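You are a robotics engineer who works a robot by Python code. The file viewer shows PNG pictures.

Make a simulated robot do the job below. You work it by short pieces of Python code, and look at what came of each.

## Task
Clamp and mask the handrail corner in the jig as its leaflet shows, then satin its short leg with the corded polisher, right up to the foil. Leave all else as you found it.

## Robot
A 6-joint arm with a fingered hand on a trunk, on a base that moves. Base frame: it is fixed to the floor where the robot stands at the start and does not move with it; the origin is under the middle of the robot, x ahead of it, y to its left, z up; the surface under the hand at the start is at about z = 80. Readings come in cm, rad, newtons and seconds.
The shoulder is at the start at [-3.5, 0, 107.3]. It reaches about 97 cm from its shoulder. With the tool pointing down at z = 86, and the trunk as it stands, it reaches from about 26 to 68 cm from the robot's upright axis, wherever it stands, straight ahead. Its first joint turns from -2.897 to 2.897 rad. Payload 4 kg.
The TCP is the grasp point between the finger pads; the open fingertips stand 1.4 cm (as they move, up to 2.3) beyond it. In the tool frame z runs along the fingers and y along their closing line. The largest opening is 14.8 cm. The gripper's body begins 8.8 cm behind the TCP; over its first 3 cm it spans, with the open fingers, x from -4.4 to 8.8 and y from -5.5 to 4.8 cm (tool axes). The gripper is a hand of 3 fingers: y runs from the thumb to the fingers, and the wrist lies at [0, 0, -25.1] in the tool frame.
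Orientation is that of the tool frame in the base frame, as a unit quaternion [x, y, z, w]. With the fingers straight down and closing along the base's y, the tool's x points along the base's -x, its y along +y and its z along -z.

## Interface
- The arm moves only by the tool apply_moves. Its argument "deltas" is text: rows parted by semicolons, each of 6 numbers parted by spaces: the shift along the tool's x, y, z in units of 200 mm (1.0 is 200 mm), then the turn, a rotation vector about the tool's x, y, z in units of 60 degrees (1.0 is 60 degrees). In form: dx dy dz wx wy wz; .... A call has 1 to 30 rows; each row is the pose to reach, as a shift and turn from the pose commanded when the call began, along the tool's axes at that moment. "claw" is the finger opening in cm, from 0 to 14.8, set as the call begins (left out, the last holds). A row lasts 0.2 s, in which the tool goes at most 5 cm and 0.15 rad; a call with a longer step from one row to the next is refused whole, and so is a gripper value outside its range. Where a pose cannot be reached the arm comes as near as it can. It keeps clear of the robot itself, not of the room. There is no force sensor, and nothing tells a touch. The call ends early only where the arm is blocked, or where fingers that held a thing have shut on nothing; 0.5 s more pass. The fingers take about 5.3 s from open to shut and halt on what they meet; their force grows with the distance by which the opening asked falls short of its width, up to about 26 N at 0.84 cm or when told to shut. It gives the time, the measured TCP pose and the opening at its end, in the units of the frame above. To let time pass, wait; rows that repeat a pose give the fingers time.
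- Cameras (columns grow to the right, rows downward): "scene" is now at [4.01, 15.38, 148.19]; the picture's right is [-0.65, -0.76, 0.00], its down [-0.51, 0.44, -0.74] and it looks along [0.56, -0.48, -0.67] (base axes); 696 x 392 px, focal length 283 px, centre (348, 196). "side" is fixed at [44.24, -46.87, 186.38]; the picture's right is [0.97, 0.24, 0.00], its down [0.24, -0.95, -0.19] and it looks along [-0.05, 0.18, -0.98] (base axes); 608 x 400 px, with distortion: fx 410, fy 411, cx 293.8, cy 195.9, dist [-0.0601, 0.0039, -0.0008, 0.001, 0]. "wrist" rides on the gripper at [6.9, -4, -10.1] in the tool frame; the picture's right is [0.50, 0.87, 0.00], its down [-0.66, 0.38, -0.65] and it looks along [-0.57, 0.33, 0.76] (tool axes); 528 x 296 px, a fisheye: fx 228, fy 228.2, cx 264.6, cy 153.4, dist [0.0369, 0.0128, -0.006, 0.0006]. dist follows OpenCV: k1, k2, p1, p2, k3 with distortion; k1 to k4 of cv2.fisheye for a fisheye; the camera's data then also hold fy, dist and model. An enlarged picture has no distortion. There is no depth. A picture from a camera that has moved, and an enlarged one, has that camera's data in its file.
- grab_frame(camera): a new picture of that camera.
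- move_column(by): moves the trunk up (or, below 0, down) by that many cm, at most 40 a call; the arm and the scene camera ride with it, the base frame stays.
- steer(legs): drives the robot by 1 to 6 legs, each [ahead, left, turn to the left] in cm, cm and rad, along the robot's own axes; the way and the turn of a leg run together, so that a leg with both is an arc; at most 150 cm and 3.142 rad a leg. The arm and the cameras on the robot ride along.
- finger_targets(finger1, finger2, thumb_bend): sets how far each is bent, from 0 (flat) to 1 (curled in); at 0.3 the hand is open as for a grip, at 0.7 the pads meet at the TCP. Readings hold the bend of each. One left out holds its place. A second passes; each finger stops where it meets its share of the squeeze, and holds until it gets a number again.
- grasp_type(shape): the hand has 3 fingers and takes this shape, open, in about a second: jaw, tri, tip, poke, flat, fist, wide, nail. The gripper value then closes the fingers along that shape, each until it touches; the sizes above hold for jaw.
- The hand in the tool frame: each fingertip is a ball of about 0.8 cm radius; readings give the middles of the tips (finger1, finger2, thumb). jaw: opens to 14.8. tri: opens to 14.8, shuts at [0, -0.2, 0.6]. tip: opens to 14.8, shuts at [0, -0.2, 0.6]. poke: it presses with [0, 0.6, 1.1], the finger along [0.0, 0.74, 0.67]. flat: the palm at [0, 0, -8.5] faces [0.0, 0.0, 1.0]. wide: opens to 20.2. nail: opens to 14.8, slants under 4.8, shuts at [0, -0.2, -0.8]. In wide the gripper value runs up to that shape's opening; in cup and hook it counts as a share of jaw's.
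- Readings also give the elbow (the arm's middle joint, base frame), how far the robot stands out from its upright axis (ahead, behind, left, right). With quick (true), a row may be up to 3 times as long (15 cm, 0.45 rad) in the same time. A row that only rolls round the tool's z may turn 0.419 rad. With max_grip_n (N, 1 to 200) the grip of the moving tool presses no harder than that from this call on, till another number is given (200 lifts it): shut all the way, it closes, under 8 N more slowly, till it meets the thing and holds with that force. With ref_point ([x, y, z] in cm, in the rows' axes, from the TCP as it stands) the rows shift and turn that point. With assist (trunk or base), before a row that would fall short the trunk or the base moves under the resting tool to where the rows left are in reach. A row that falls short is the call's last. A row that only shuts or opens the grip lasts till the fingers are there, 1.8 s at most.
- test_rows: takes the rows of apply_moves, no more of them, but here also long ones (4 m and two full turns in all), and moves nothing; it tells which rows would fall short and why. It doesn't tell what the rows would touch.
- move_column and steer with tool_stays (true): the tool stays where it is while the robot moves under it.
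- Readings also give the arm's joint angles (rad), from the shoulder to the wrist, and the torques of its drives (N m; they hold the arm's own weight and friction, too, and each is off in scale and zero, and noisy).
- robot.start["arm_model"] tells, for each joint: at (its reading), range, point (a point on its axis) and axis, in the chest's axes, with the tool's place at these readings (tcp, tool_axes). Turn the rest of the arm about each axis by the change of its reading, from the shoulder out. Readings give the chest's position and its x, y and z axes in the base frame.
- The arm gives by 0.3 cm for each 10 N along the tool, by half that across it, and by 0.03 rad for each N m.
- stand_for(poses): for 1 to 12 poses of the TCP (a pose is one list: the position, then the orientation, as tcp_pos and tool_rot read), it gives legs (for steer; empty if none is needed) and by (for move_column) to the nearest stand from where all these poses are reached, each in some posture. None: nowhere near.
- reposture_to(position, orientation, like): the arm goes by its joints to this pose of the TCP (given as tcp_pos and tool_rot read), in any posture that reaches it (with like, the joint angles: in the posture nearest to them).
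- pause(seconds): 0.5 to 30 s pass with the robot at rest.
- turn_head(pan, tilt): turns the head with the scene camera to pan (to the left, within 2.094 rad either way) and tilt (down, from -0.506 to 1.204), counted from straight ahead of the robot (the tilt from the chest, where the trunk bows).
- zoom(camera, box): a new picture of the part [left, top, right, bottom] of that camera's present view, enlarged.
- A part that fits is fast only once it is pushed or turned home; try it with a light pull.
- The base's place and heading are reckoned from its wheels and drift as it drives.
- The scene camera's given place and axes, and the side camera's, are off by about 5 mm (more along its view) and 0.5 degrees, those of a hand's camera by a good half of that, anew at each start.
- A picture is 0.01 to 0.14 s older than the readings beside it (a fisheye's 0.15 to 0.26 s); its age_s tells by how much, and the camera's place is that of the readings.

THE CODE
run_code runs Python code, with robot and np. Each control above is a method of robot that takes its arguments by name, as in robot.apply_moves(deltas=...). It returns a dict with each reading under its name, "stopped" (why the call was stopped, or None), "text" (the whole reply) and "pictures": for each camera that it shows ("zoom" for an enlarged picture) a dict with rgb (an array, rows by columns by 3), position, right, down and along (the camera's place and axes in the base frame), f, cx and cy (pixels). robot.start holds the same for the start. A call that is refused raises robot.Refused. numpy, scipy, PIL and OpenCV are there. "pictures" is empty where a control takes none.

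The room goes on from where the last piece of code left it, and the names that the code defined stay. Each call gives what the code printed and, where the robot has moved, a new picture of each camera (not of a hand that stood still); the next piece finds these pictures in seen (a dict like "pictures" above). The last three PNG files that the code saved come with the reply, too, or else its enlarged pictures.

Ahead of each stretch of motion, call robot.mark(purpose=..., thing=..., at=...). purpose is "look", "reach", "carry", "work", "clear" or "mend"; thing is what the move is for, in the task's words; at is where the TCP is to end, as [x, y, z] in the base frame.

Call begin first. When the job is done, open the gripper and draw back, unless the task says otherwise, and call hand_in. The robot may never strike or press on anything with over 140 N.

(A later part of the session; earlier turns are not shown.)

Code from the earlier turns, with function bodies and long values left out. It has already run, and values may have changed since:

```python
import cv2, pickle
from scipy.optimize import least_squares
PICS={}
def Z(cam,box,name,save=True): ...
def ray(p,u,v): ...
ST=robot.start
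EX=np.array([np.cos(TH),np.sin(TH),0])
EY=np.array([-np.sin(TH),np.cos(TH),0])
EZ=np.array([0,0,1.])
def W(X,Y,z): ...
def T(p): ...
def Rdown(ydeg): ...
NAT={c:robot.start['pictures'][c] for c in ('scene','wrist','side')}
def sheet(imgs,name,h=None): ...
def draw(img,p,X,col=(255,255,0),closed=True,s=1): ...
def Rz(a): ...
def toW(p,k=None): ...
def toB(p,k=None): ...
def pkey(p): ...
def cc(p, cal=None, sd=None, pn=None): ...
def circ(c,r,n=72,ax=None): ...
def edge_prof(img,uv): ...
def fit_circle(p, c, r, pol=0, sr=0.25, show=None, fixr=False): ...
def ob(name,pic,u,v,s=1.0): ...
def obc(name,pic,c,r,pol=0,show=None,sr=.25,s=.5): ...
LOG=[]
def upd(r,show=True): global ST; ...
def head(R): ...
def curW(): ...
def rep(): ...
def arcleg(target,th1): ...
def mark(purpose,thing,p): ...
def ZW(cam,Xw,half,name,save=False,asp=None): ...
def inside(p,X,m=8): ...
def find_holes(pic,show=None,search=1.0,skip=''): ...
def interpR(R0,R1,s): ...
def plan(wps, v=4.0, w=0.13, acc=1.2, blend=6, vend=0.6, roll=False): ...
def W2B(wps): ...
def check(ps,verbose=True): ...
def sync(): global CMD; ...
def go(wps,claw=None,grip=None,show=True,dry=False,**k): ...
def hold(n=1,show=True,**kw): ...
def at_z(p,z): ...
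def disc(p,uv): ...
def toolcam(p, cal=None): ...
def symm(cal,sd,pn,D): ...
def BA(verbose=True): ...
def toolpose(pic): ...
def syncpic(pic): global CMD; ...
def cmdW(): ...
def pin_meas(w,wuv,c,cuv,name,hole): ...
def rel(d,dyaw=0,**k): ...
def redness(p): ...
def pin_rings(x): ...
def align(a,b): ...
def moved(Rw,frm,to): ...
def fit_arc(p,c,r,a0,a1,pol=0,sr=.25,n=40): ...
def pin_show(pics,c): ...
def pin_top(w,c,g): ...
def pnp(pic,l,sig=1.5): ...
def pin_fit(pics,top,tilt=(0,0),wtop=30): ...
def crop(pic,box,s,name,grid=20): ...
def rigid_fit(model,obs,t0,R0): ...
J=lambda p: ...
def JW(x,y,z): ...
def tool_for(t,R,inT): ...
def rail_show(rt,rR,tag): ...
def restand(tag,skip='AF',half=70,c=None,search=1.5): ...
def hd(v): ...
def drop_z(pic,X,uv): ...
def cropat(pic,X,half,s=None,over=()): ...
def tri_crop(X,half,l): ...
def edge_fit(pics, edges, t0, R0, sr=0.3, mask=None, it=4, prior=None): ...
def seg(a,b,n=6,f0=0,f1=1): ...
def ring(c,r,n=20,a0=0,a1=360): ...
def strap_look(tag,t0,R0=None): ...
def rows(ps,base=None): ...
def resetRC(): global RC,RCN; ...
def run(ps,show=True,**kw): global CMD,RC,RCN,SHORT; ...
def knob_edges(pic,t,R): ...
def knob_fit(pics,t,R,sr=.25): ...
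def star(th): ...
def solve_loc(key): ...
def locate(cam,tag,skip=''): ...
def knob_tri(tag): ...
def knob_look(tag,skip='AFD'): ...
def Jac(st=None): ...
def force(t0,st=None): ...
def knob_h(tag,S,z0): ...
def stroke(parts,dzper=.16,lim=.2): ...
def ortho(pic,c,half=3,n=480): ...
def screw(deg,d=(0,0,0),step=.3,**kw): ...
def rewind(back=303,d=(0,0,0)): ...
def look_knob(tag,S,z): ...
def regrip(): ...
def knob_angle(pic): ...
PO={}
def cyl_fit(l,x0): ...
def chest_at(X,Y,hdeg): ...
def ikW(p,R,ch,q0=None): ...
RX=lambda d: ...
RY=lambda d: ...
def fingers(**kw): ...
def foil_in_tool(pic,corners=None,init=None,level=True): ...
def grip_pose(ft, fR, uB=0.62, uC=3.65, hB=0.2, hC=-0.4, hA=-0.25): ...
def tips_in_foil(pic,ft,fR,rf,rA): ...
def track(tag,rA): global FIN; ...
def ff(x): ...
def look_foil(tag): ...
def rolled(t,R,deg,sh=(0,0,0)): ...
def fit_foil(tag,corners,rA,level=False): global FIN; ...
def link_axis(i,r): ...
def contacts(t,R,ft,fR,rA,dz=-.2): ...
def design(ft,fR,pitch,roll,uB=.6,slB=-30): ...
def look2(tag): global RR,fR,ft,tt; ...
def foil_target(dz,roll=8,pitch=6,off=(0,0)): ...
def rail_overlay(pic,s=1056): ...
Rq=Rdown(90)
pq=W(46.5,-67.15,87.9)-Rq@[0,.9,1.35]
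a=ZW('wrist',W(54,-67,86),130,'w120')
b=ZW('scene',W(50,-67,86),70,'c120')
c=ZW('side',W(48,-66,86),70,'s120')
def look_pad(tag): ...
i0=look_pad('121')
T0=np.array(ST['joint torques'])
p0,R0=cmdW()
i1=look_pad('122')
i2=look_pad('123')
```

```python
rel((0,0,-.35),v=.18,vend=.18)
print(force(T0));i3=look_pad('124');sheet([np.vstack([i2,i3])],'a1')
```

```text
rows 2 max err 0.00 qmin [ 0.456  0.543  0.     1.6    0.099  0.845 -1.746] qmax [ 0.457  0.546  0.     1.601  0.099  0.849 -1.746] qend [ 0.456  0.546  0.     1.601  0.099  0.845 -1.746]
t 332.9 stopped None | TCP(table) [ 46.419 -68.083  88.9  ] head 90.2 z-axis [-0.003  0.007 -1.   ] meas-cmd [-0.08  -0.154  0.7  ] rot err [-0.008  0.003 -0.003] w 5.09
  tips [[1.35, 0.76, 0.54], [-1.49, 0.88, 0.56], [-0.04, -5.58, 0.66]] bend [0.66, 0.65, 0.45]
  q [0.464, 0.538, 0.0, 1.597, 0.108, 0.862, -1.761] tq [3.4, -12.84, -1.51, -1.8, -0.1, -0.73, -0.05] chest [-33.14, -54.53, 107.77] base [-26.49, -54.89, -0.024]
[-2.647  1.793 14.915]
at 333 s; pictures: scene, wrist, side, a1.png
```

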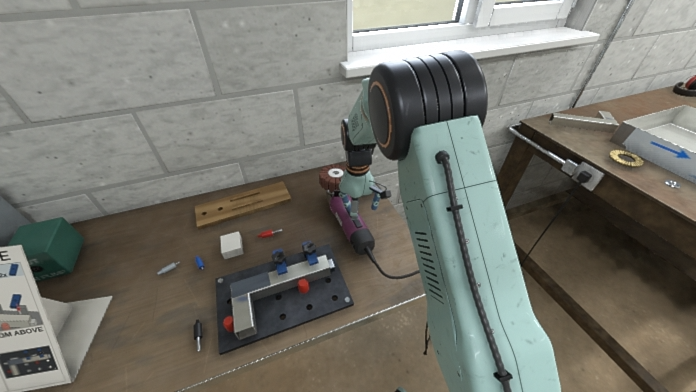

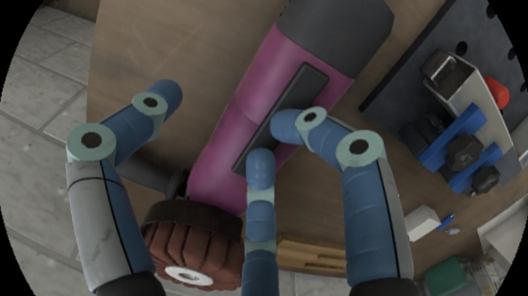

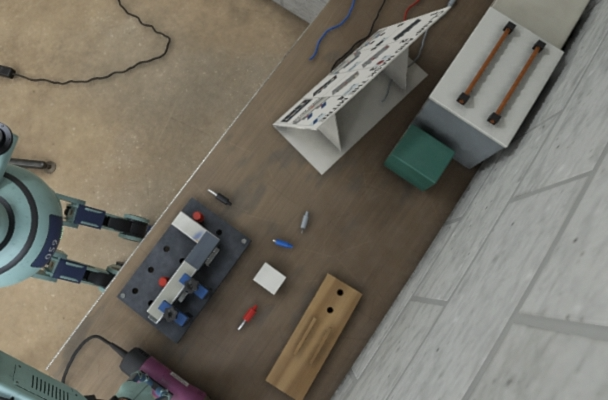

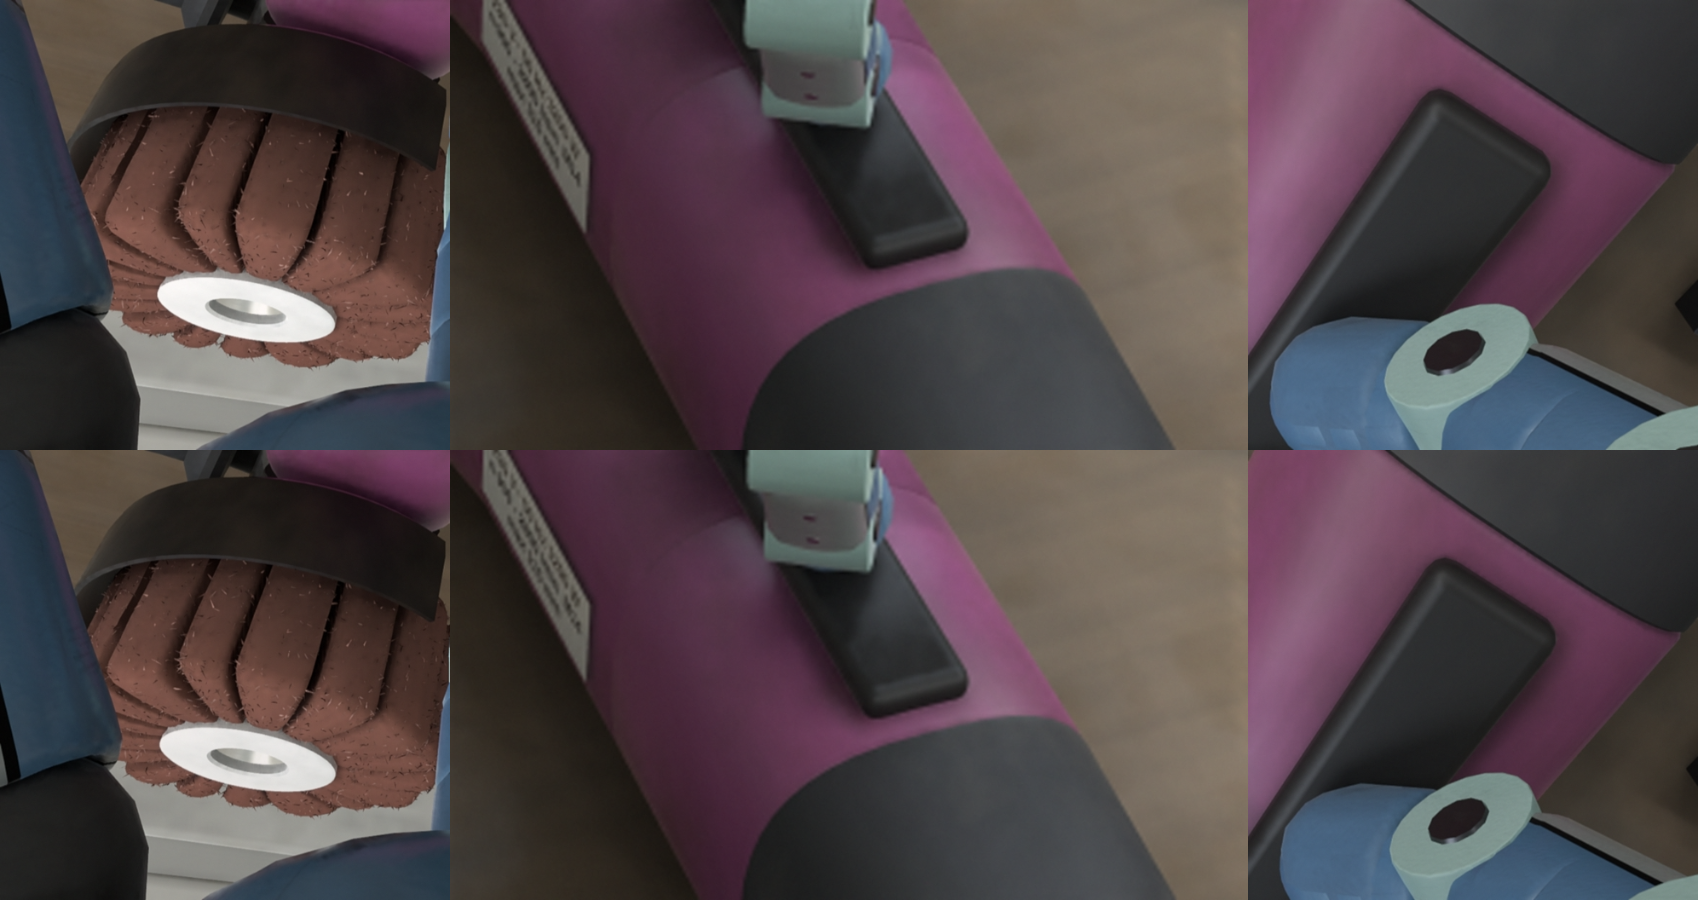

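```python
a=Z('scene',[548,150,628,195],'c125',False);b=Z('scene',[490,100,696,216],'c126',False);c=Z('scene',[290,160,450,262],'c127',False)
sheet([a['rgb']],'a1',784);sheet([b['rgb']],'a2',784);sheet([c['rgb']],'a3',784)
print(LOG[-1]['text'])
```

```text
time_s: 332.9
tcp_pos: [19.03, -79.6, 88.9]
tool_rot: [0.18, 0.984, 0.004, -0.001]
gripper_width: 5.09
shape: fingers
bend: [0.66, 0.65, 0.45]
fingertips: [[1.35, 0.76, 0.54], [-1.49, 0.88, 0.56], [-0.04, -5.58, 0.66]]
joint angles: [0.464, 0.538, 0.0, 1.597, 0.108, 0.862, -1.761]
joint torques: [3.4, -12.84, -1.51, -1.8, -0.1, -0.73, -0.05]
elbow: [-5.64, -64.96, 133.48]
joints allow a turn about the tool's z of: [4.712, -1.222]
trunk travel left (down, up): [-22.5, 9.2]
robot x, y, heading: [-26.49, -54.89, -0.024]
stands out: [52.3, 30.3, 36.3, 31.8]
chest position: [-33.14, -54.53, 107.77]
chest axes: [[0.9856, -0.023, -0.1676], [0.0232, 0.9997, -0.0006], [0.1676, -0.0033, 0.9858]]
head pan, tilt: [-0.71, 0.737]
at 333 s; pictures: a1.png, a2.png, a3.png
```

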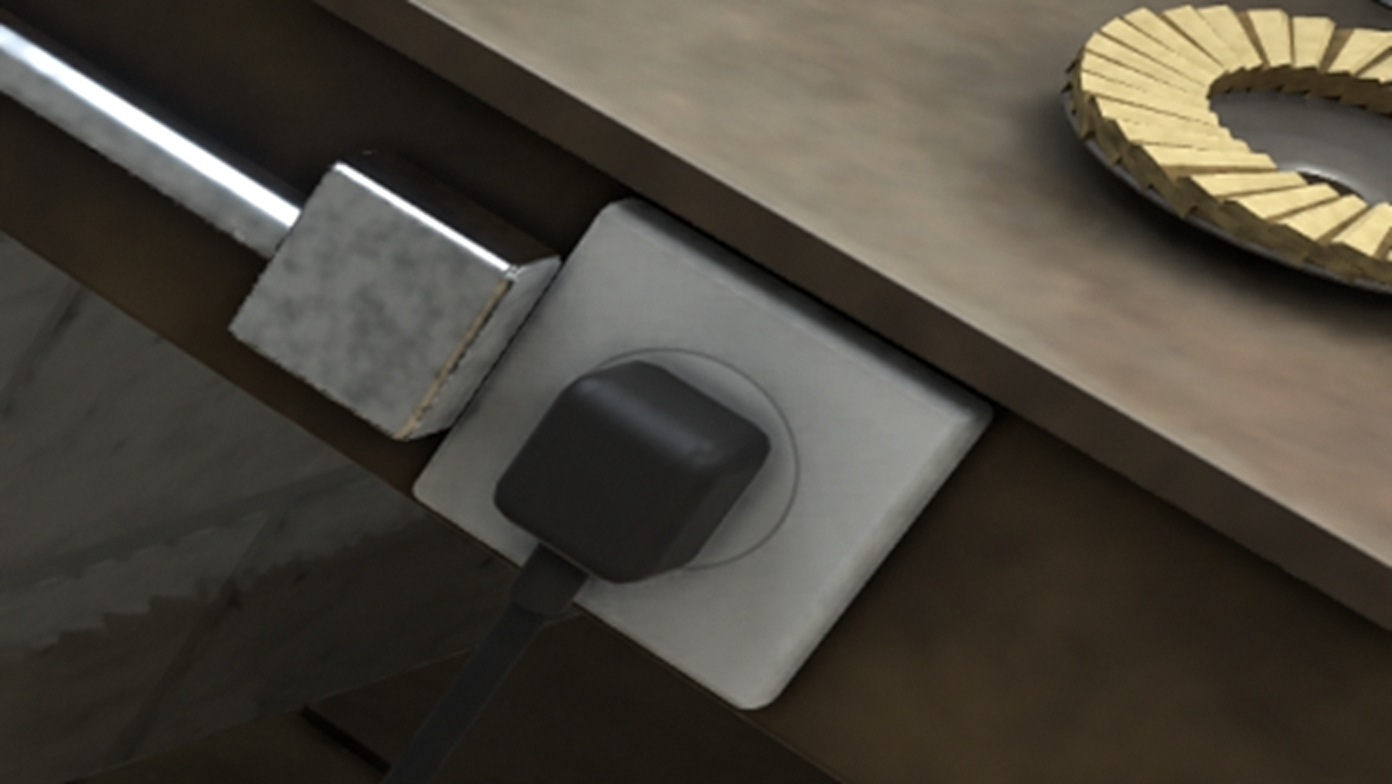

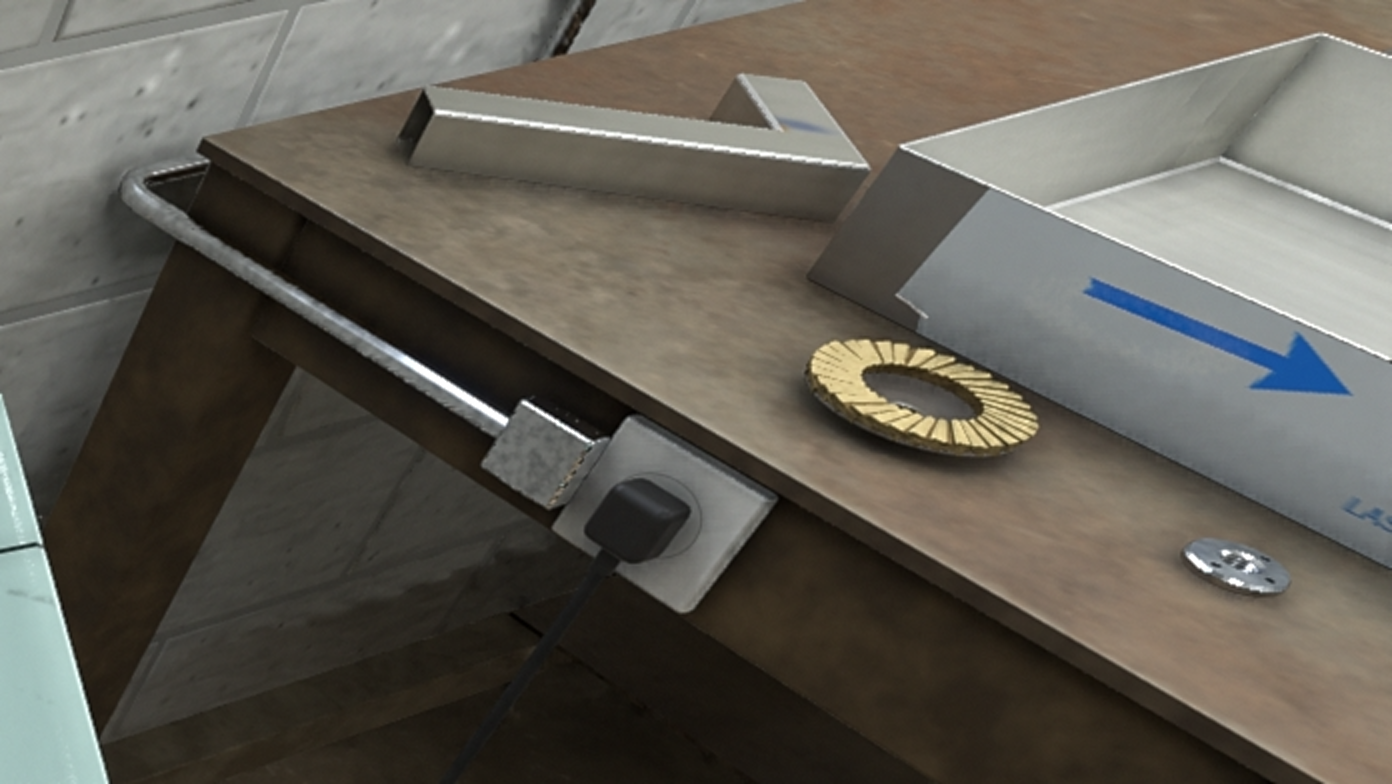

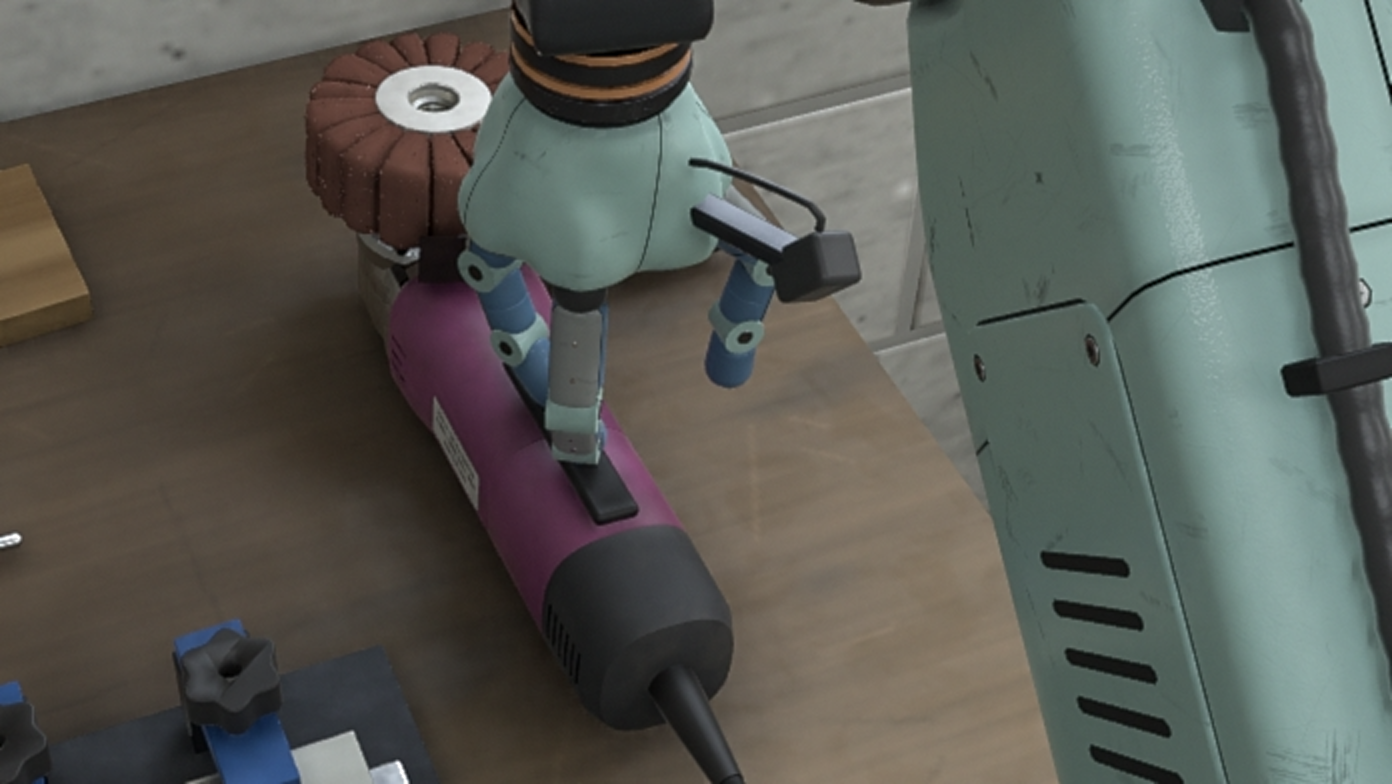

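```python
NAT.clear();locate('scene','c128h',skip='AF')
a=ZW('scene',W(52,-67,86),85,'c128');b=ZW('scene',W(61,-66.5,88),42,'c129');c=ZW('wrist',W(54,-67,86),130,'w128');d=ZW('side',W(52,-66,86),70,'s128')
sheet([a['rgb']],'a1',784);sheet([b['rgb']],'a2',784);sheet([PICS['c12']['rgb']],'a3',784)
print([k for k in PICS if PICS[k]['cam']=='wrist' and 'st' in PICS[k] and not k[-1].isalpha()][-70:])
```

```text
scene used BCDEGH of BCDEGH [ 0.022 -0.014 -0.038  0.    -0.    -0.   ] [-0.6 -0.2  0.4  0.4 -0.4 -0.3  0.6  0.1  0.3 -0.2 -0.3  0.1]
['w50', 'w51', 'w52', 'w53', 'w54', 'w55', 'w56', 'w57', 'w58', 'w59', 'w60', 'w61', 'w63', 'w64', 'w65', 'w66', 'w67', 'w68', 'w69', 'w70', 'w71', 'w72', 'w73', 'w75', 'w76', 'w77', 'w78', 'w79', 'w80', 'w81', 'w82', 'w83', 'w84', 'w85', 'w86', 'w87', 'w88', 'w89', 'w91', 'w92', 'w93', 'w94', 'w95', 'w96', 'w97', 'w98', 'w99', 'w100', 'w101', 'w102', 'w103', 'w104', 'w105', 'w106', 'w107', 'w108', 'w109', 'w110', 'w111', 'w112', 'w113', 'w114', 'w115', 'w118', 'w120', 'w121', 'w122', 'w123', 'w124', 'w128']
at 333 s; pictures: a1.png, a2.png, a3.png
```

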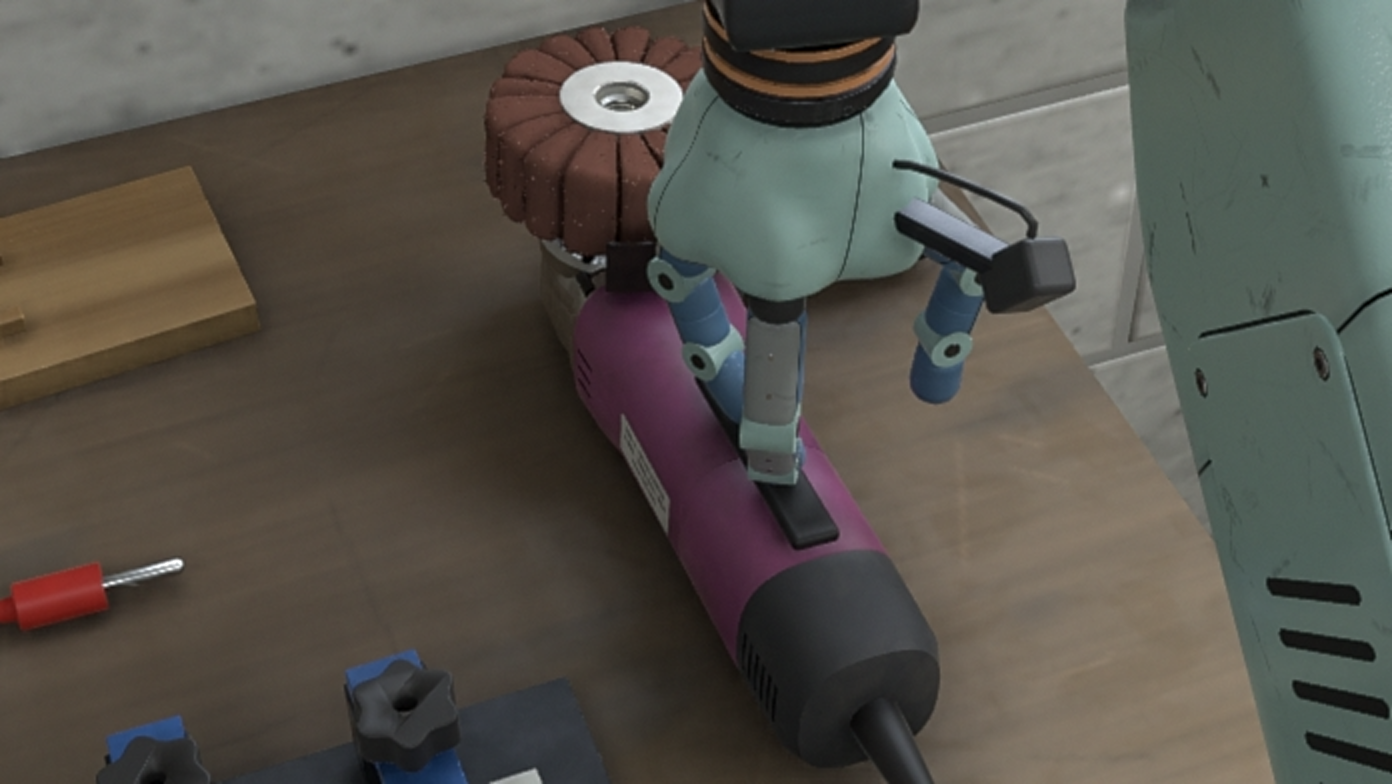

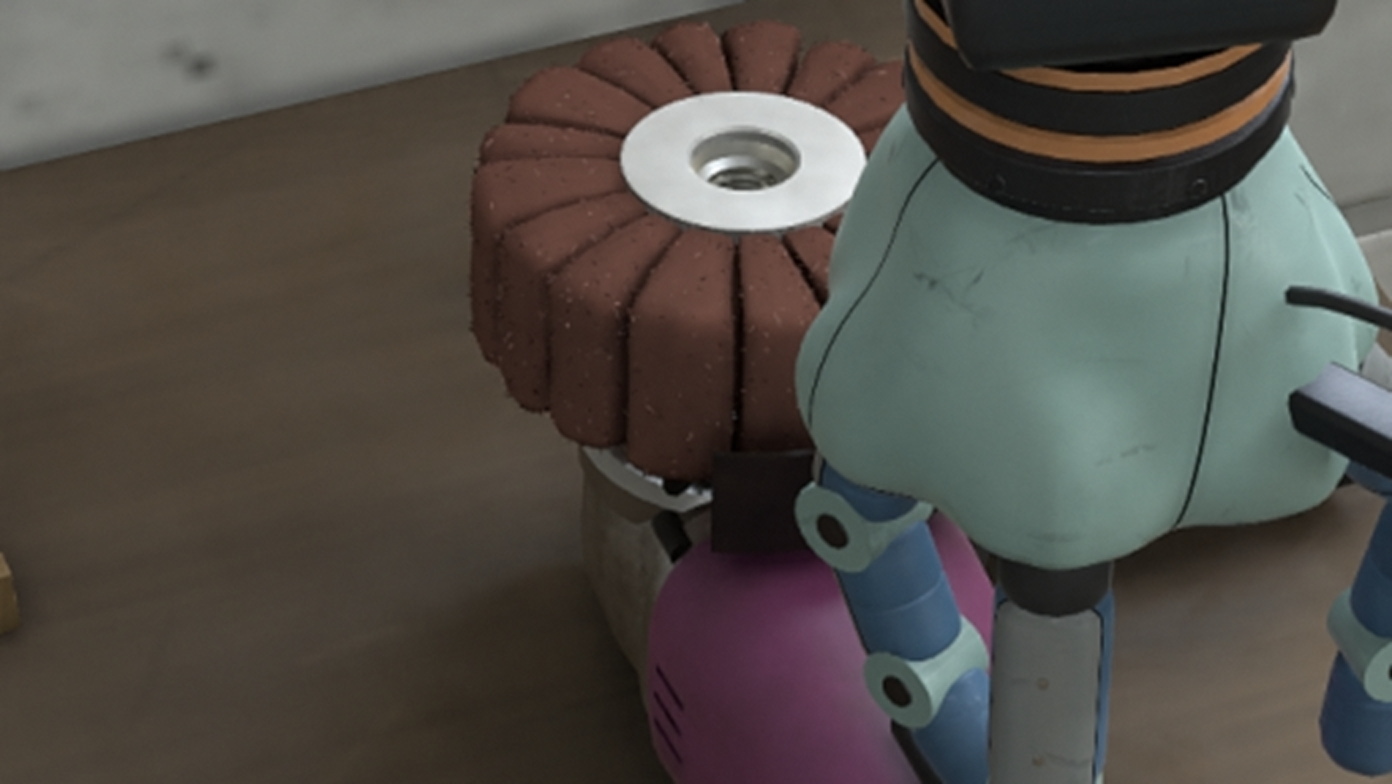

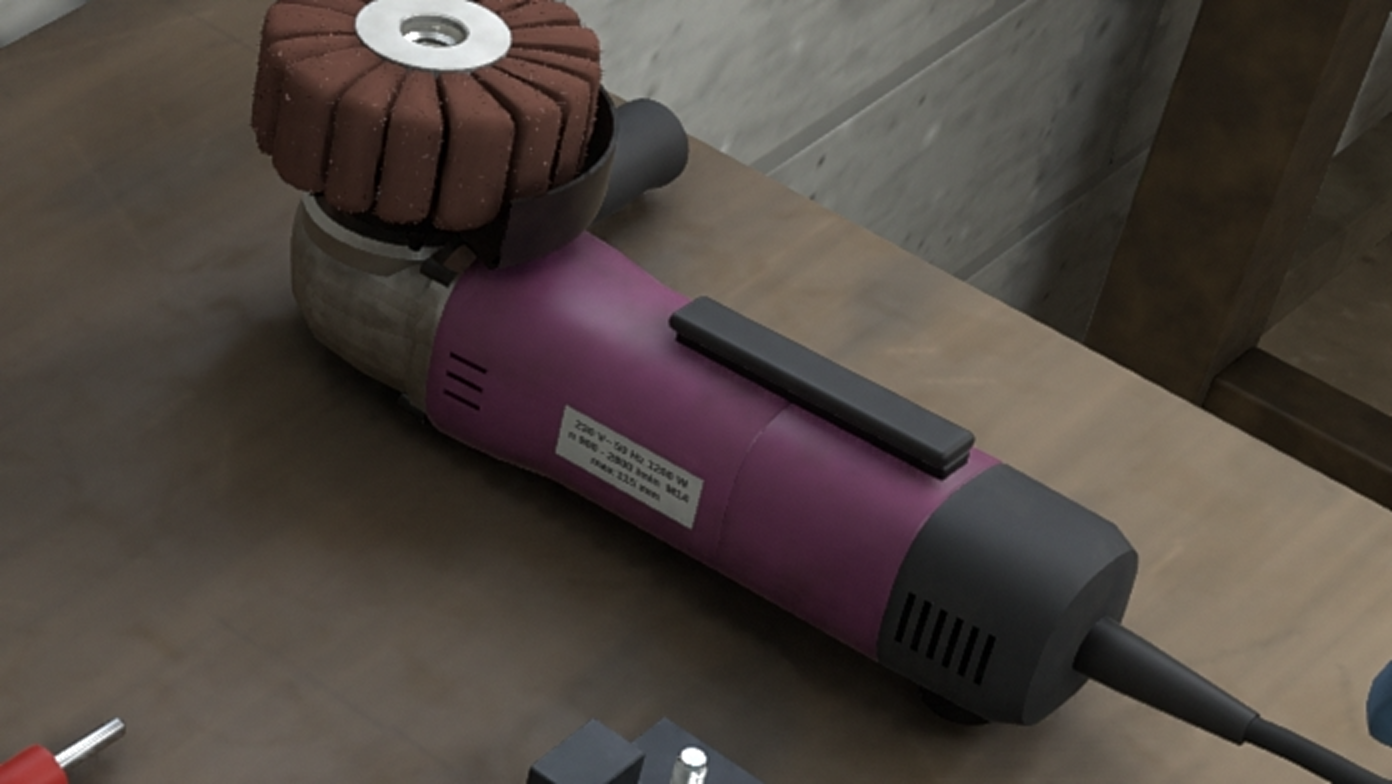

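```python
pa=W(1,0.017,-0.058);pa/=np.linalg.norm(pa);pw=W(0.058,-.07,1);pw-=pa*(pa@pw);pw/=np.linalg.norm(pw);PR0=np.c_[pa,pw,np.cross(pa,pw)]
ax0=W(35.9,-66.96,84.68);P0=ax0+pa*((PO['hub']-ax0)@pa)
print(T(P0),{k:(PR0.T@(v-P0)).round(2).tolist() for k,v in PO.items()})
def ring(a,bw,bs,n=2.4,k=48):
    t=np.linspace(0,2*np.pi,k,endpoint=False);c,s=np.cos(t),np.sin(t);return np.c_[np.full(k,a),bw*np.sign(c)*abs(c)**(2/n),bs*np.sign(s)*abs(s)**(2/n)]
def wring(w,r,k=48):
    t=np.linspace(0,2*np.pi,k,endpoint=False);return np.c_[r*np.cos(t),np.full(k,w),r*np.sin(t)]
PM=[ring(-20.6,3.15,3.15),ring(-14.7,3.1,3.1),ring(-4.3,3.6,3.6),wring(8.6,5.0),wring(5.0,5.0),wring(8.9,2.2)]
def pol_overlay(pic,P,R,s=None,M=None):
    p=cc(pic);im=p['rgb'].copy();k=(s or im.shape[0])/im.shape[0];im=cv2.resize(im,None,fx=k,fy=k,interpolation=cv2.INTER_CUBIC)
    for m in (M or PM): draw(im,p,P+m@R.T,s=k)
    return im
sheet([pol_overlay('c12',P0,PR0,540),pol_overlay('c128',P0,PR0,540)],'a1')
sheet([pol_overlay('w120',P0,PR0,1056)],'a2')
sheet([pol_overlay('s7',P0,PR0,600),pol_overlay('s128',P0,PR0,600)],'a3')
```

```text
[ 61.319 -66.528  83.206] {'padRL': [-19.84, 3.82, -0.77], 'padRR': [-19.82, 3.8, 1.05], 'padFL': [-10.61, 3.81, -0.82], 'padFR': [-10.55, 3.88, 0.93], 'labRlo': [-14.01, -1.03, -2.96], 'labRup': [-13.97, 0.93, -2.98], 'labFlo': [-8.97, -1.03, -3.02], 'labFup': [-9.03, 0.94, -3.02], 'hub': [0.0, 8.9, 0.11], 'ring': [-29.85, -0.19, 0.08], 'gland': [-25.43, 0.12, -0.0], 'handle': [-1.51, 0.84, 11.96], 'guard': [-4.68, 5.59, -1.38]}
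at 333 s; pictures: a1.png, a2.png, a3.png
```

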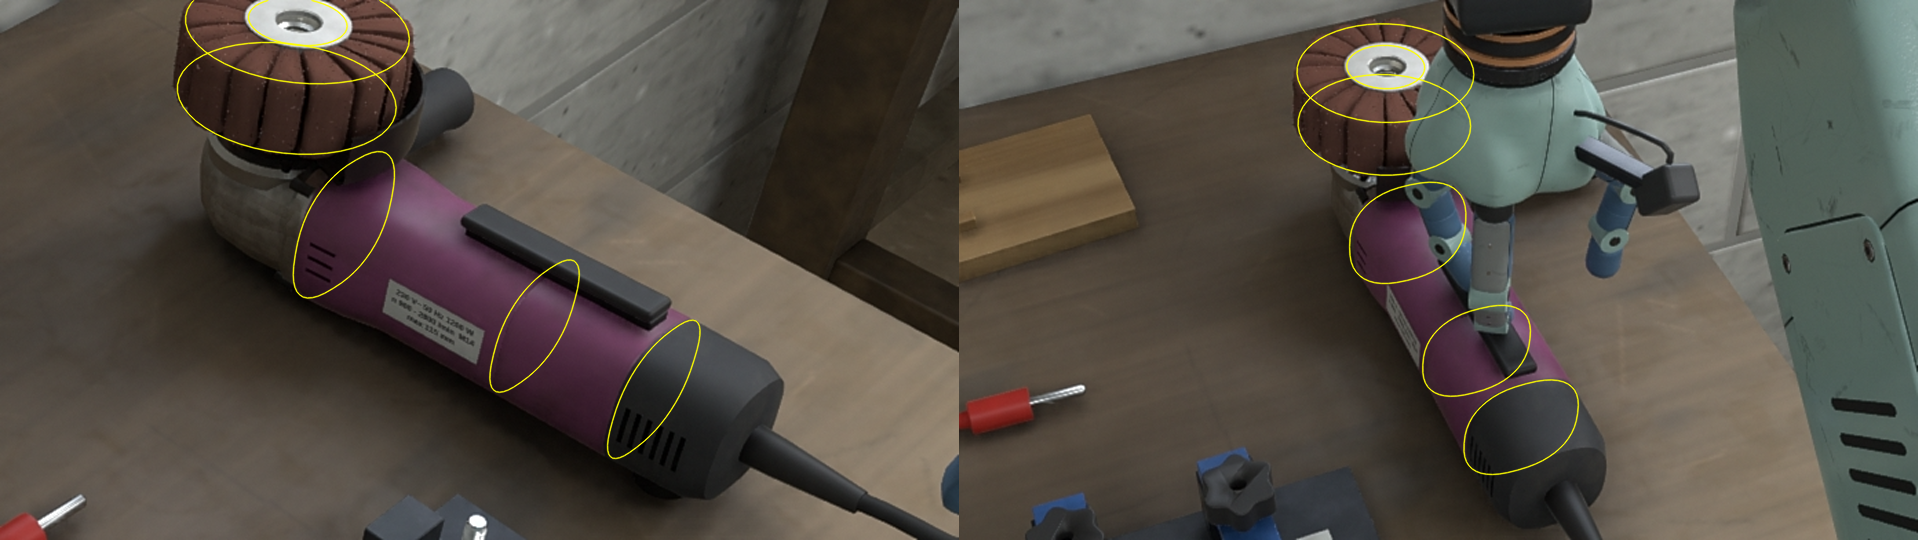

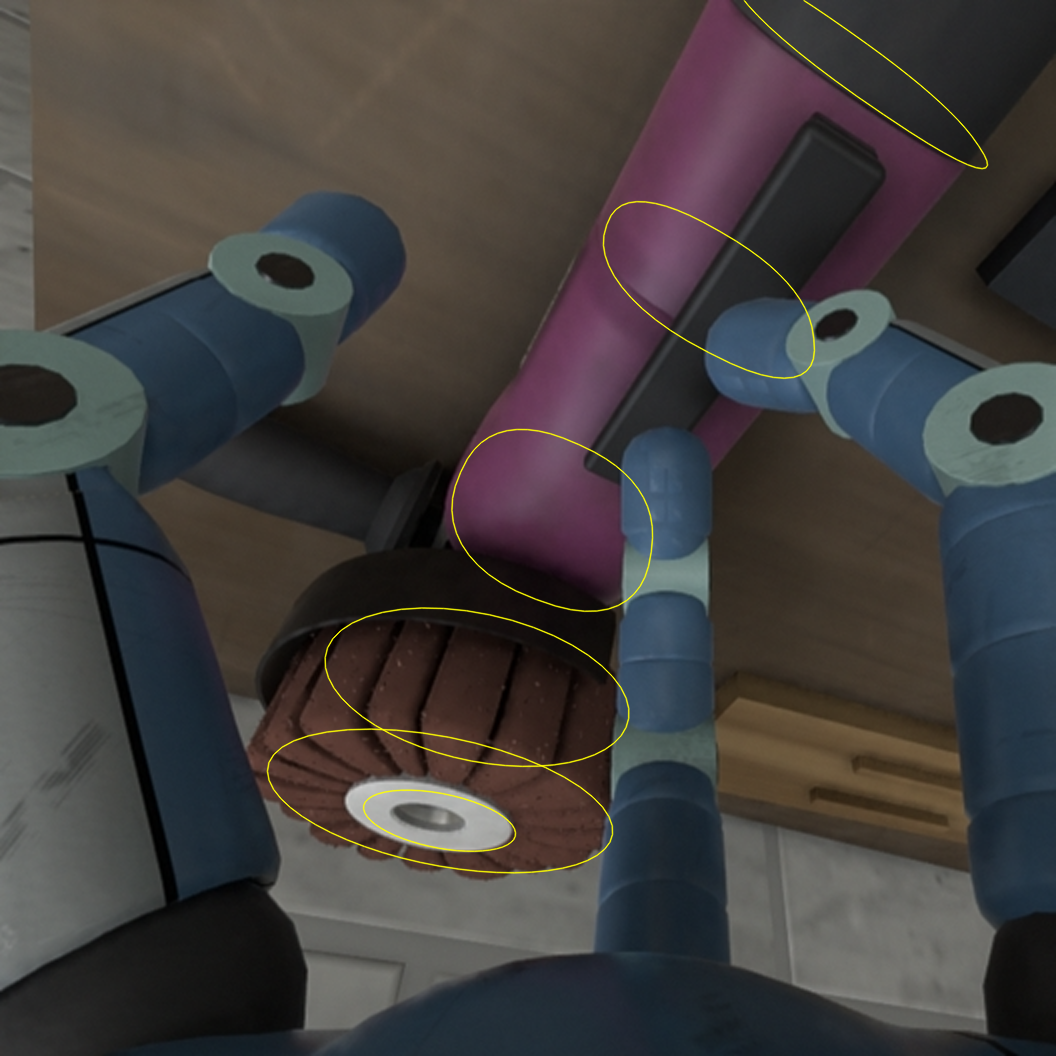

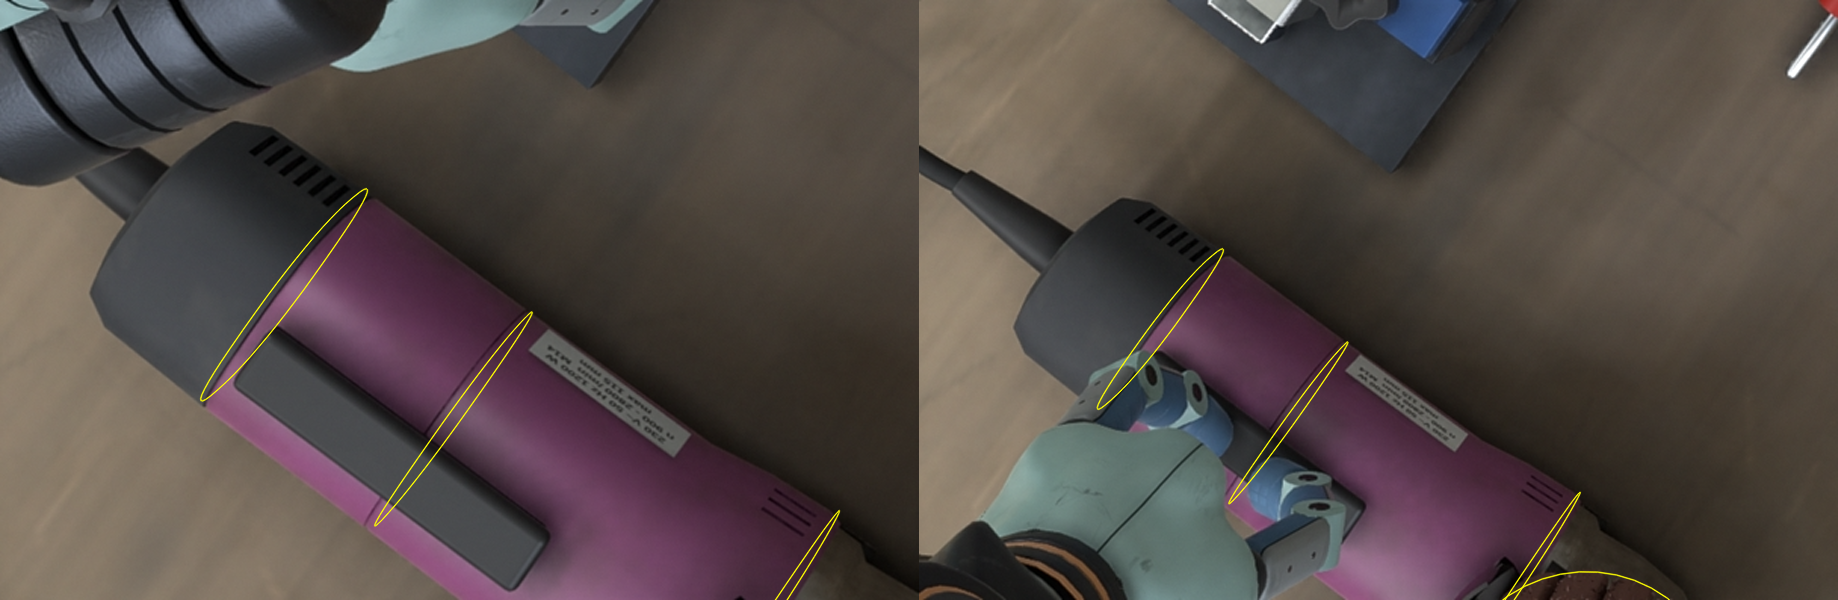

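```python
def dots(pic):
    p=PICS[pic];g=p['rgb'].astype(float);m=(g.max(2)<48).astype(np.uint8);n,lab,st,ce=cv2.connectedComponentsWithStats(m);out=[]
    for i in range(1,n):
        if not 40<st[i,4]<6000 or st[i,0]==0 or st[i,0]+st[i,2]==m.shape[1]: continue
        k=(lab==i).astype(np.uint8);rg=(cv2.dilate(k,np.ones((9,9)))-cv2.dilate(k,np.ones((5,5))))>0;c=g[rg].mean(0)
        if c[1]>c[0]+10 and c[1]>c[2] and c[1]>90: out.append(ce[i]+.5)
    return out
def onplane(pic,uv,i,hw):
    o,d=ray(toolcam(pic),*uv);rad=[np.array([.866,.5,0]),None,np.array([0,-1.,0])][i];n=[np.array([.5,-.866,0]),None,np.array([1.,0,0])][i]
    X=o+d*(hw-o@n)/(d@n);return np.array([X@rad,X[2]]).round(2)
for k in ['w90','w120','w128','w93','w95','w82','w111','w103','w106','w1','w78']:
    if 'st' in PICS[k]: print(k,PICS[k]['st']['fingertips'])
    for uv in dots(k):
        o,d=ray(toolcam(k),*uv);i=0 if d@[.5,.866,0]>0 else 2;print('   ',k,i,uv.round(0),onplane(k,uv,i,.9))
```

```text
w90 2 [153. 255.] [ 6.81 -5.  ]
    w90 0 [310. 263.] [ 4.18 -4.06]
w120 [[1.48, 0.91, 0.57], [-1.48, 0.95, 0.6], [-0.04, -5.58, 0.66]]
    w120 2 [143. 135.] [ 5.97 -1.81]
    w120 0 [418. 162.] [ 3.45 -1.05]
    w120 0 [503. 210.] [ 4.83 -4.13]
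w128 [[1.35, 0.76, 0.54], [-1.49, 0.88, 0.56], [-0.04, -5.58, 0.66]]
    w128 2 [157. 123.] [ 5.97 -1.81]
    w128 0 [423. 153.] [ 3.24 -1.05]
    w128 0 [505. 199.] [ 4.64 -4.1 ]
w93 [[1.31, 0.83, 0.68], [-1.29, 0.81, 0.55], [-0.01, -7.64, 0.63]]
    w93 2 [ 73. 173.] [ 7.2  -1.76]
w95 [[1.48, 0.85, 0.6], [-1.46, 0.94, 0.64], [-0.08, -6.36, 0.8]]
    w95 2 [ 88. 201.] [ 6.17 -1.65]
w82 [[0.82, 0.49, 0.56], [-0.88, 0.54, 0.59], [0.02, -6.13, 0.63]]
    w82 0 [479. 225.] [ 2.63 -1.05]
w111 [[1.48, 0.85, 0.6], [-1.46, 0.93, 0.6], [0.03, -5.42, 0.69]]
    w111 2 [146. 190.] [ 5.72 -1.72]
    w111 0 [488. 223.] [ 3.43 -1.09]
w103 [[1.48, 0.85, 0.6], [-1.43, 0.8, 0.55], [0.06, -4.8, 0.53]]
    w103 2 [169. 199.] [ 5.38 -1.74]
    w103 0 [493. 223.] [ 3.43 -1.08]
w106 [[1.48, 0.85, 0.6], [-1.43, 0.8, 0.55], [-0.01, -4.21, 0.57]]
    w106 2 [193. 207.] [ 4.93 -1.68]
    w106 0 [493. 223.] [ 3.43 -1.08]
w1 [[7.12, 4.02, 0.6], [-7.1, 4.05, 0.66], [0.06, -8.16, 0.66]]
    w1 2 [336. 444.] [ 7.91 -1.79]
    w1 2 [317. 515.] [ 6.68 -4.92]
w78 [[2.45, 0.37, 0.56], [-0.91, 1.51, 0.52], [0.0, -1.97, 0.55]]
    w78 0 [156. 125.] [ 5.23 -3.86]
at 333 s; pictures: none, as the robot has not moved
```

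```python
KR=[.9,1.72,4.2,4.85,5.5,7.64,8.2];K1=[[2.65,3.43,4.93,5.38,5.85,7.3,7.9],[-1.05,-1.08,-1.7,-1.74,-1.77,-1.77,-1.79]];K2=[[4.2,4.83,6.1,6.45,6.8,6.9,6.9],[-4.05,-4.13,-4.8,-4.9,-5,-5,-5]]
DIG=[np.array([.866,.5,0]),np.array([-.866,.5,0]),np.array([0,-1.,0])]
def digit(i,r):
    P=[(r,.55),(np.interp(r,KR,K1[0]),np.interp(r,KR,K1[1])),(np.interp(r,KR,K2[0]),np.interp(r,KR,K2[1])),(3.3,-8.6)];rad=[.78,.85,1.0,1.2];out=[]
    for j in range(3):
        for f in np.linspace(0,1,6)[:-1]:
            q=np.array(P[j])*(1-f)+np.array(P[j+1])*f;out.append(np.r_[DIG[i]*q[0]+[0,0,q[1]],rad[j]*(1-f)+rad[j+1]*f])
    return np.array(out)
BODY=np.array([[2.2*np.cos(t),2.2*np.sin(t),-11.2,2.7] for t in np.arange(6)*np.pi/3]+[[0,0,-15,3.8],[0,0,-20,4],[0,0,-25,5]]);CAMB=np.array([[7.5,-4.35,-10.9,1.9],[5,-2.9,-11.8,1.]])
def sd_cyl(rad,ax,r,lo,hi):
    dr=rad-r;da=np.maximum(lo-ax,ax-hi);return np.minimum(np.maximum(dr,da),0)+np.hypot(np.maximum(dr,0),np.maximum(da,0))
def sd_box(X,lo,hi):
    q=np.maximum(np.array(lo)-X,X-np.array(hi));return np.linalg.norm(np.maximum(q,0),axis=1)+np.minimum(q.max(1),0)
def pol_sd(X):
    a,w,s=X.T;rb=np.interp(a,[-25.4,-24.5,-20,-8.5,-4.3,1,3.3],[2.7,3.2,3.1,3.05,3.55,3.2,2.6]);rr=np.hypot(w,s);k=rr/np.maximum((abs(w)**2.4+abs(s)**2.4)**(1/2.4),1e-6)
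    ang=np.degrees(np.arctan2(s,-a))
    return dict(barrel=sd_cyl(rr,a,rb*k,-25.4,3.3),paddle=sd_box(X,[-19.9,3,-.95],[-10.5,3.85,.95]),wheel=sd_cyl(np.hypot(a,s),w,5.4,4.8,8.9),
      guard=np.where((ang>-25)|(ang<-170),sd_cyl(np.hypot(a,s),w,6.0,3.6,6.0),9),handle=np.minimum(sd_cyl(np.hypot(a+1.3,w-.3),s,1.65,3,14),sd_cyl(np.hypot(a+1.3,w-.3),s,2.4,3.6,4.8)))
def hand_clear(t,R,rs,P,PRr):
    rs=np.broadcast_to(rs,3);out={}
    for n,S in [('f1',digit(0,rs[0])),('f2',digit(1,rs[1])),('th',digit(2,rs[2])),('body',BODY),('cam',CAMB)]:
        Xw=t+S[:,:3]@R.T;d={k:(v-S[:,3]).min() for k,v in pol_sd((Xw-P)@PRr).items()};d['table']=(Xw[:,2]-S[:,3]).min()-80
        out[n]={k:round(float(v),2) for k,v in d.items() if v<1.6}
    return out
def hand_on(P,PRr,al,c,zc,ag=-11.8):
    al=np.radians(al);a,w,s=PRr.T;z=-(np.cos(al)*w+np.sin(al)*s);d=np.sin(al)*w-np.cos(al)*s
    return P+a*ag-d*c-z*zc,np.c_[.866025*d-.5*a,.5*d+.866025*a,z]
HEADPTS=np.vstack([ring(-4.3,3.5,3.55),ring(0,3.2,3.3)]);WHEELPTS=np.vstack([wring(4.9,5.3),wring(8.7,5.3)])
TAILPTS=np.vstack([ring(-24.4,3.2,3.2),wring(-4.45,1.3)+[-22.7,0,0]])
def resting(roll,Y=-66.73,X=49.55,yaw=1.0):
    # polisher lying on the bench, rolled toward +Y; (X,Y): barrel axis at a=-11.8
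    def pose(x):
        Rr=Rz(np.radians(yaw))@RY(x[0])@RX(-roll)@np.c_[EX,EZ,-EY];return W(X,Y,x[1])+Rr[:,0]*11.8,Rr
    def f(x):
        P,Rr=pose(x);return [(P+np.vstack([HEADPTS,WHEELPTS])@Rr.T)[:,2].min()-80,(P+TAILPTS@Rr.T)[:,2].min()-80]
    return pose(least_squares(f,[1,83.6]).x)
for ro in (-4,10,25,40,55,65,70,73,76):
    P,Rr=resting(ro);print(ro,T(P-Rr[:,0]*11.8),T(Rr[:,0]),T(Rr[:,1]),'wheel',(P+WHEELPTS@Rr.T)[:,2].min().round(2),'head',(P+HEADPTS@Rr.T)[:,2].min().round(2))
print(T(P0-PR0[:,0]*11.8),T(PR0[:,0]),T(PR0[:,1]))
for al in (33,36):
    g1=hand_on(P0,PR0,al,1.35,.8);print(al,T(g1[0]),hand_clear(*g1,5.4,P0,PR0),'\n  open',hand_clear(*g1,6.1,P0,PR0))
    P1,R1=resting(70,Y=-65.3);g1e=hand_on(P1,R1,al,1.35,.8);print('  end',hand_clear(*g1e,5.4,P1,R1),'\n  open',hand_clear(*g1e,6.1,P1,R1))
for al,zc,rs in [(80,-1.4,(5.4,5.,5.)),(80,-.8,(5.6,5.1,5.1)),(85,-1,(5.6,5.1,5.1)),(90,-.8,(5.6,5.1,5.1))]:
    g2=hand_on(P1,R1,al,1.2,zc);print(al,zc,T(g2[0]),hand_clear(*g2,rs,P1,R1))
go([(g1[0]-g1[1][:,2]*6,g1[1]),g1,g1e,g2],dry=True);
```

```text
-4 [ 49.55  -66.73   83.931] [ 0.998  0.017 -0.057] [ 0.058 -0.069  0.996] wheel 87.67 head 80.0
10 [ 49.55  -66.73   83.979] [ 0.998  0.017 -0.058] [0.054 0.175 0.983] wheel 87.14 head 80.0
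25 [ 49.55 -66.73  84.03] [ 0.999  0.017 -0.051] [0.038 0.423 0.905] wheel 85.62 head 80.0
40 [ 49.55  -66.73   83.932] [ 0.999  0.017 -0.029] [0.011 0.643 0.766] wheel 83.94 head 80.0
55 [ 49.55  -66.73   83.681] [1.    0.017 0.006] [-0.018  0.819  0.574] wheel 82.22 head 80.0
65 [ 49.55  -66.73   83.552] [1.    0.017 0.018] [-0.023  0.906  0.423] wheel 81.03 head 80.0
70 [ 49.55  -66.73   83.528] [1.    0.017 0.018] [-0.022  0.939  0.342] wheel 80.43 head 80.0
73 [ 49.55  -66.73   83.506] [1.    0.017 0.018] [-0.022  0.956  0.292] wheel 80.08 head 80.0
76 [ 49.55  -66.73   83.622] [0.999 0.017 0.028] [-0.024  0.97   0.242] wheel 80.0 head 80.21
[ 49.54  -66.728  83.889] [ 0.998  0.017 -0.058] [ 0.059 -0.07   0.996]
33 [ 49.557 -68.288  83.714] {'f1': {'barrel': 0.04, 'paddle': 0.69}, 'f2': {'barrel': -0.08, 'table': 0.6}, 'th': {'barrel': 0.05, 'table': 1.14}, 'body': {}, 'cam': {}} 
  open {'f1': {'barrel': 0.75, 'paddle': 1.17}, 'f2': {'barrel': 0.19, 'table': 0.36}, 'th': {'barrel': 0.4, 'table': 0.97}, 'body': {}, 'cam': {}}
  end {'f1': {'barrel': 0.04, 'paddle': 0.69, 'table': 0.51}, 'f2': {'barrel': -0.08}, 'th': {'barrel': 0.05}, 'body': {}, 'cam': {}} 
  open {'f1': {'barrel': 0.75, 'paddle': 1.17, 'table': 0.09}, 'f2': {'barrel': 0.19}, 'th': {'barrel': 0.4}, 'body': {}, 'cam': {}}
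36 [ 49.552 -68.276  83.633] {'f1': {'barrel': 0.04, 'paddle': 0.55}, 'f2': {'barrel': -0.1, 'table': 0.43}, 'th': {'barrel': 0.04, 'table': 0.97}, 'body': {}, 'cam': {}} 
  open {'f1': {'barrel': 0.74, 'paddle': 1.02}, 'f2': {'barrel': 0.18, 'table': 0.17}, 'th': {'barrel': 0.38, 'table': 0.78}, 'body': {}, 'cam': {}}
  end {'f1': {'barrel': 0.04, 'paddle': 0.55, 'table': 0.69}, 'f2': {'barrel': -0.1}, 'th': {'barrel': 0.04}, 'body': {}, 'cam': {}} 
  open {'f1': {'barrel': 0.74, 'paddle': 1.02, 'table': 0.3}, 'f2': {'barrel': 0.18}, 'th': {'barrel': 0.38}, 'body': {}, 'cam': {}}
80 -1.4 [ 49.594 -66.238  81.941] {'f1': {'barrel': 0.49, 'paddle': -0.27, 'table': 1.56}, 'f2': {'barrel': -0.17, 'table': 0.26}, 'th': {'barrel': -0.04, 'table': 0.11}, 'body': {}, 'cam': {}}
80 -0.8 [ 49.586 -66.342  82.532] {'f1': {'barrel': 0.6, 'paddle': -0.22}, 'f2': {'barrel': -0.18, 'table': 0.85}, 'th': {'barrel': -0.05, 'table': 0.69}, 'body': {}, 'cam': {}}
85 -1 [ 49.588 -66.2    82.252] {'f1': {'barrel': 0.66, 'paddle': -0.2}, 'f2': {'barrel': -0.14, 'table': 0.36}, 'th': {'barrel': -0.02, 'table': 0.2}, 'body': {}, 'cam': {}}
90 -0.8 [ 49.585 -66.154  82.366] {'f1': {'barrel': 0.66, 'paddle': -0.18}, 'f2': {'barrel': -0.16, 'table': 0.27}, 'th': {'barrel': -0.04, 'table': 0.12}, 'body': {}, 'cam': {}}
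rows 34 max err 0.00 qmin [ 0.203  0.553  0.     1.127 -0.588  0.78  -1.744] qmax [ 0.743  0.917  0.     1.593  0.735  1.43  -0.002] qend [ 0.558  0.762  0.     1.442  0.547  0.939 -1.117]
at 333 s; pictures: none, as the robot has not moved
```

```python
p0,R0=cmdW();mark('clear','polisher paddle switch',p0+EZ*2)
rel((0,0,2.0),v=.9,vend=.5)
i4=look_pad('130');sheet([np.vstack([i0,i4])],'a1')
```

```text
rows 3 max err 0.00 qmin [ 0.458  0.516  0.     1.592  0.097  0.852 -1.747] qmax [ 0.46   0.54   0.     1.601  0.099  0.884 -1.745] qend [ 0.46   0.516  0.     1.592  0.097  0.884 -1.745]
t 334.0 stopped None | TCP(table) [ 46.31 -68.05  90.46] head 90.1 z-axis [-0.     0.002 -1.   ] meas-cmd [-0.189 -0.121  0.26 ] rot err [-0.002  0.    -0.001] w 5.13
  tips [[1.52, 0.76, 0.68], [-1.49, 0.88, 0.56], [-0.04, -5.58, 0.66]] bend [0.65, 0.65, 0.45]
  q [0.464, 0.51, 0.0, 1.597, 0.099, 0.887, -1.752] tq [2.69, -19.69, -1.53, -5.31, 0.07, 0.11, 0.0] chest [-33.08, -54.63, 107.69] base [-26.49, -54.89, -0.024]
at 334 s; pictures: scene, wrist, side, a1.png
```

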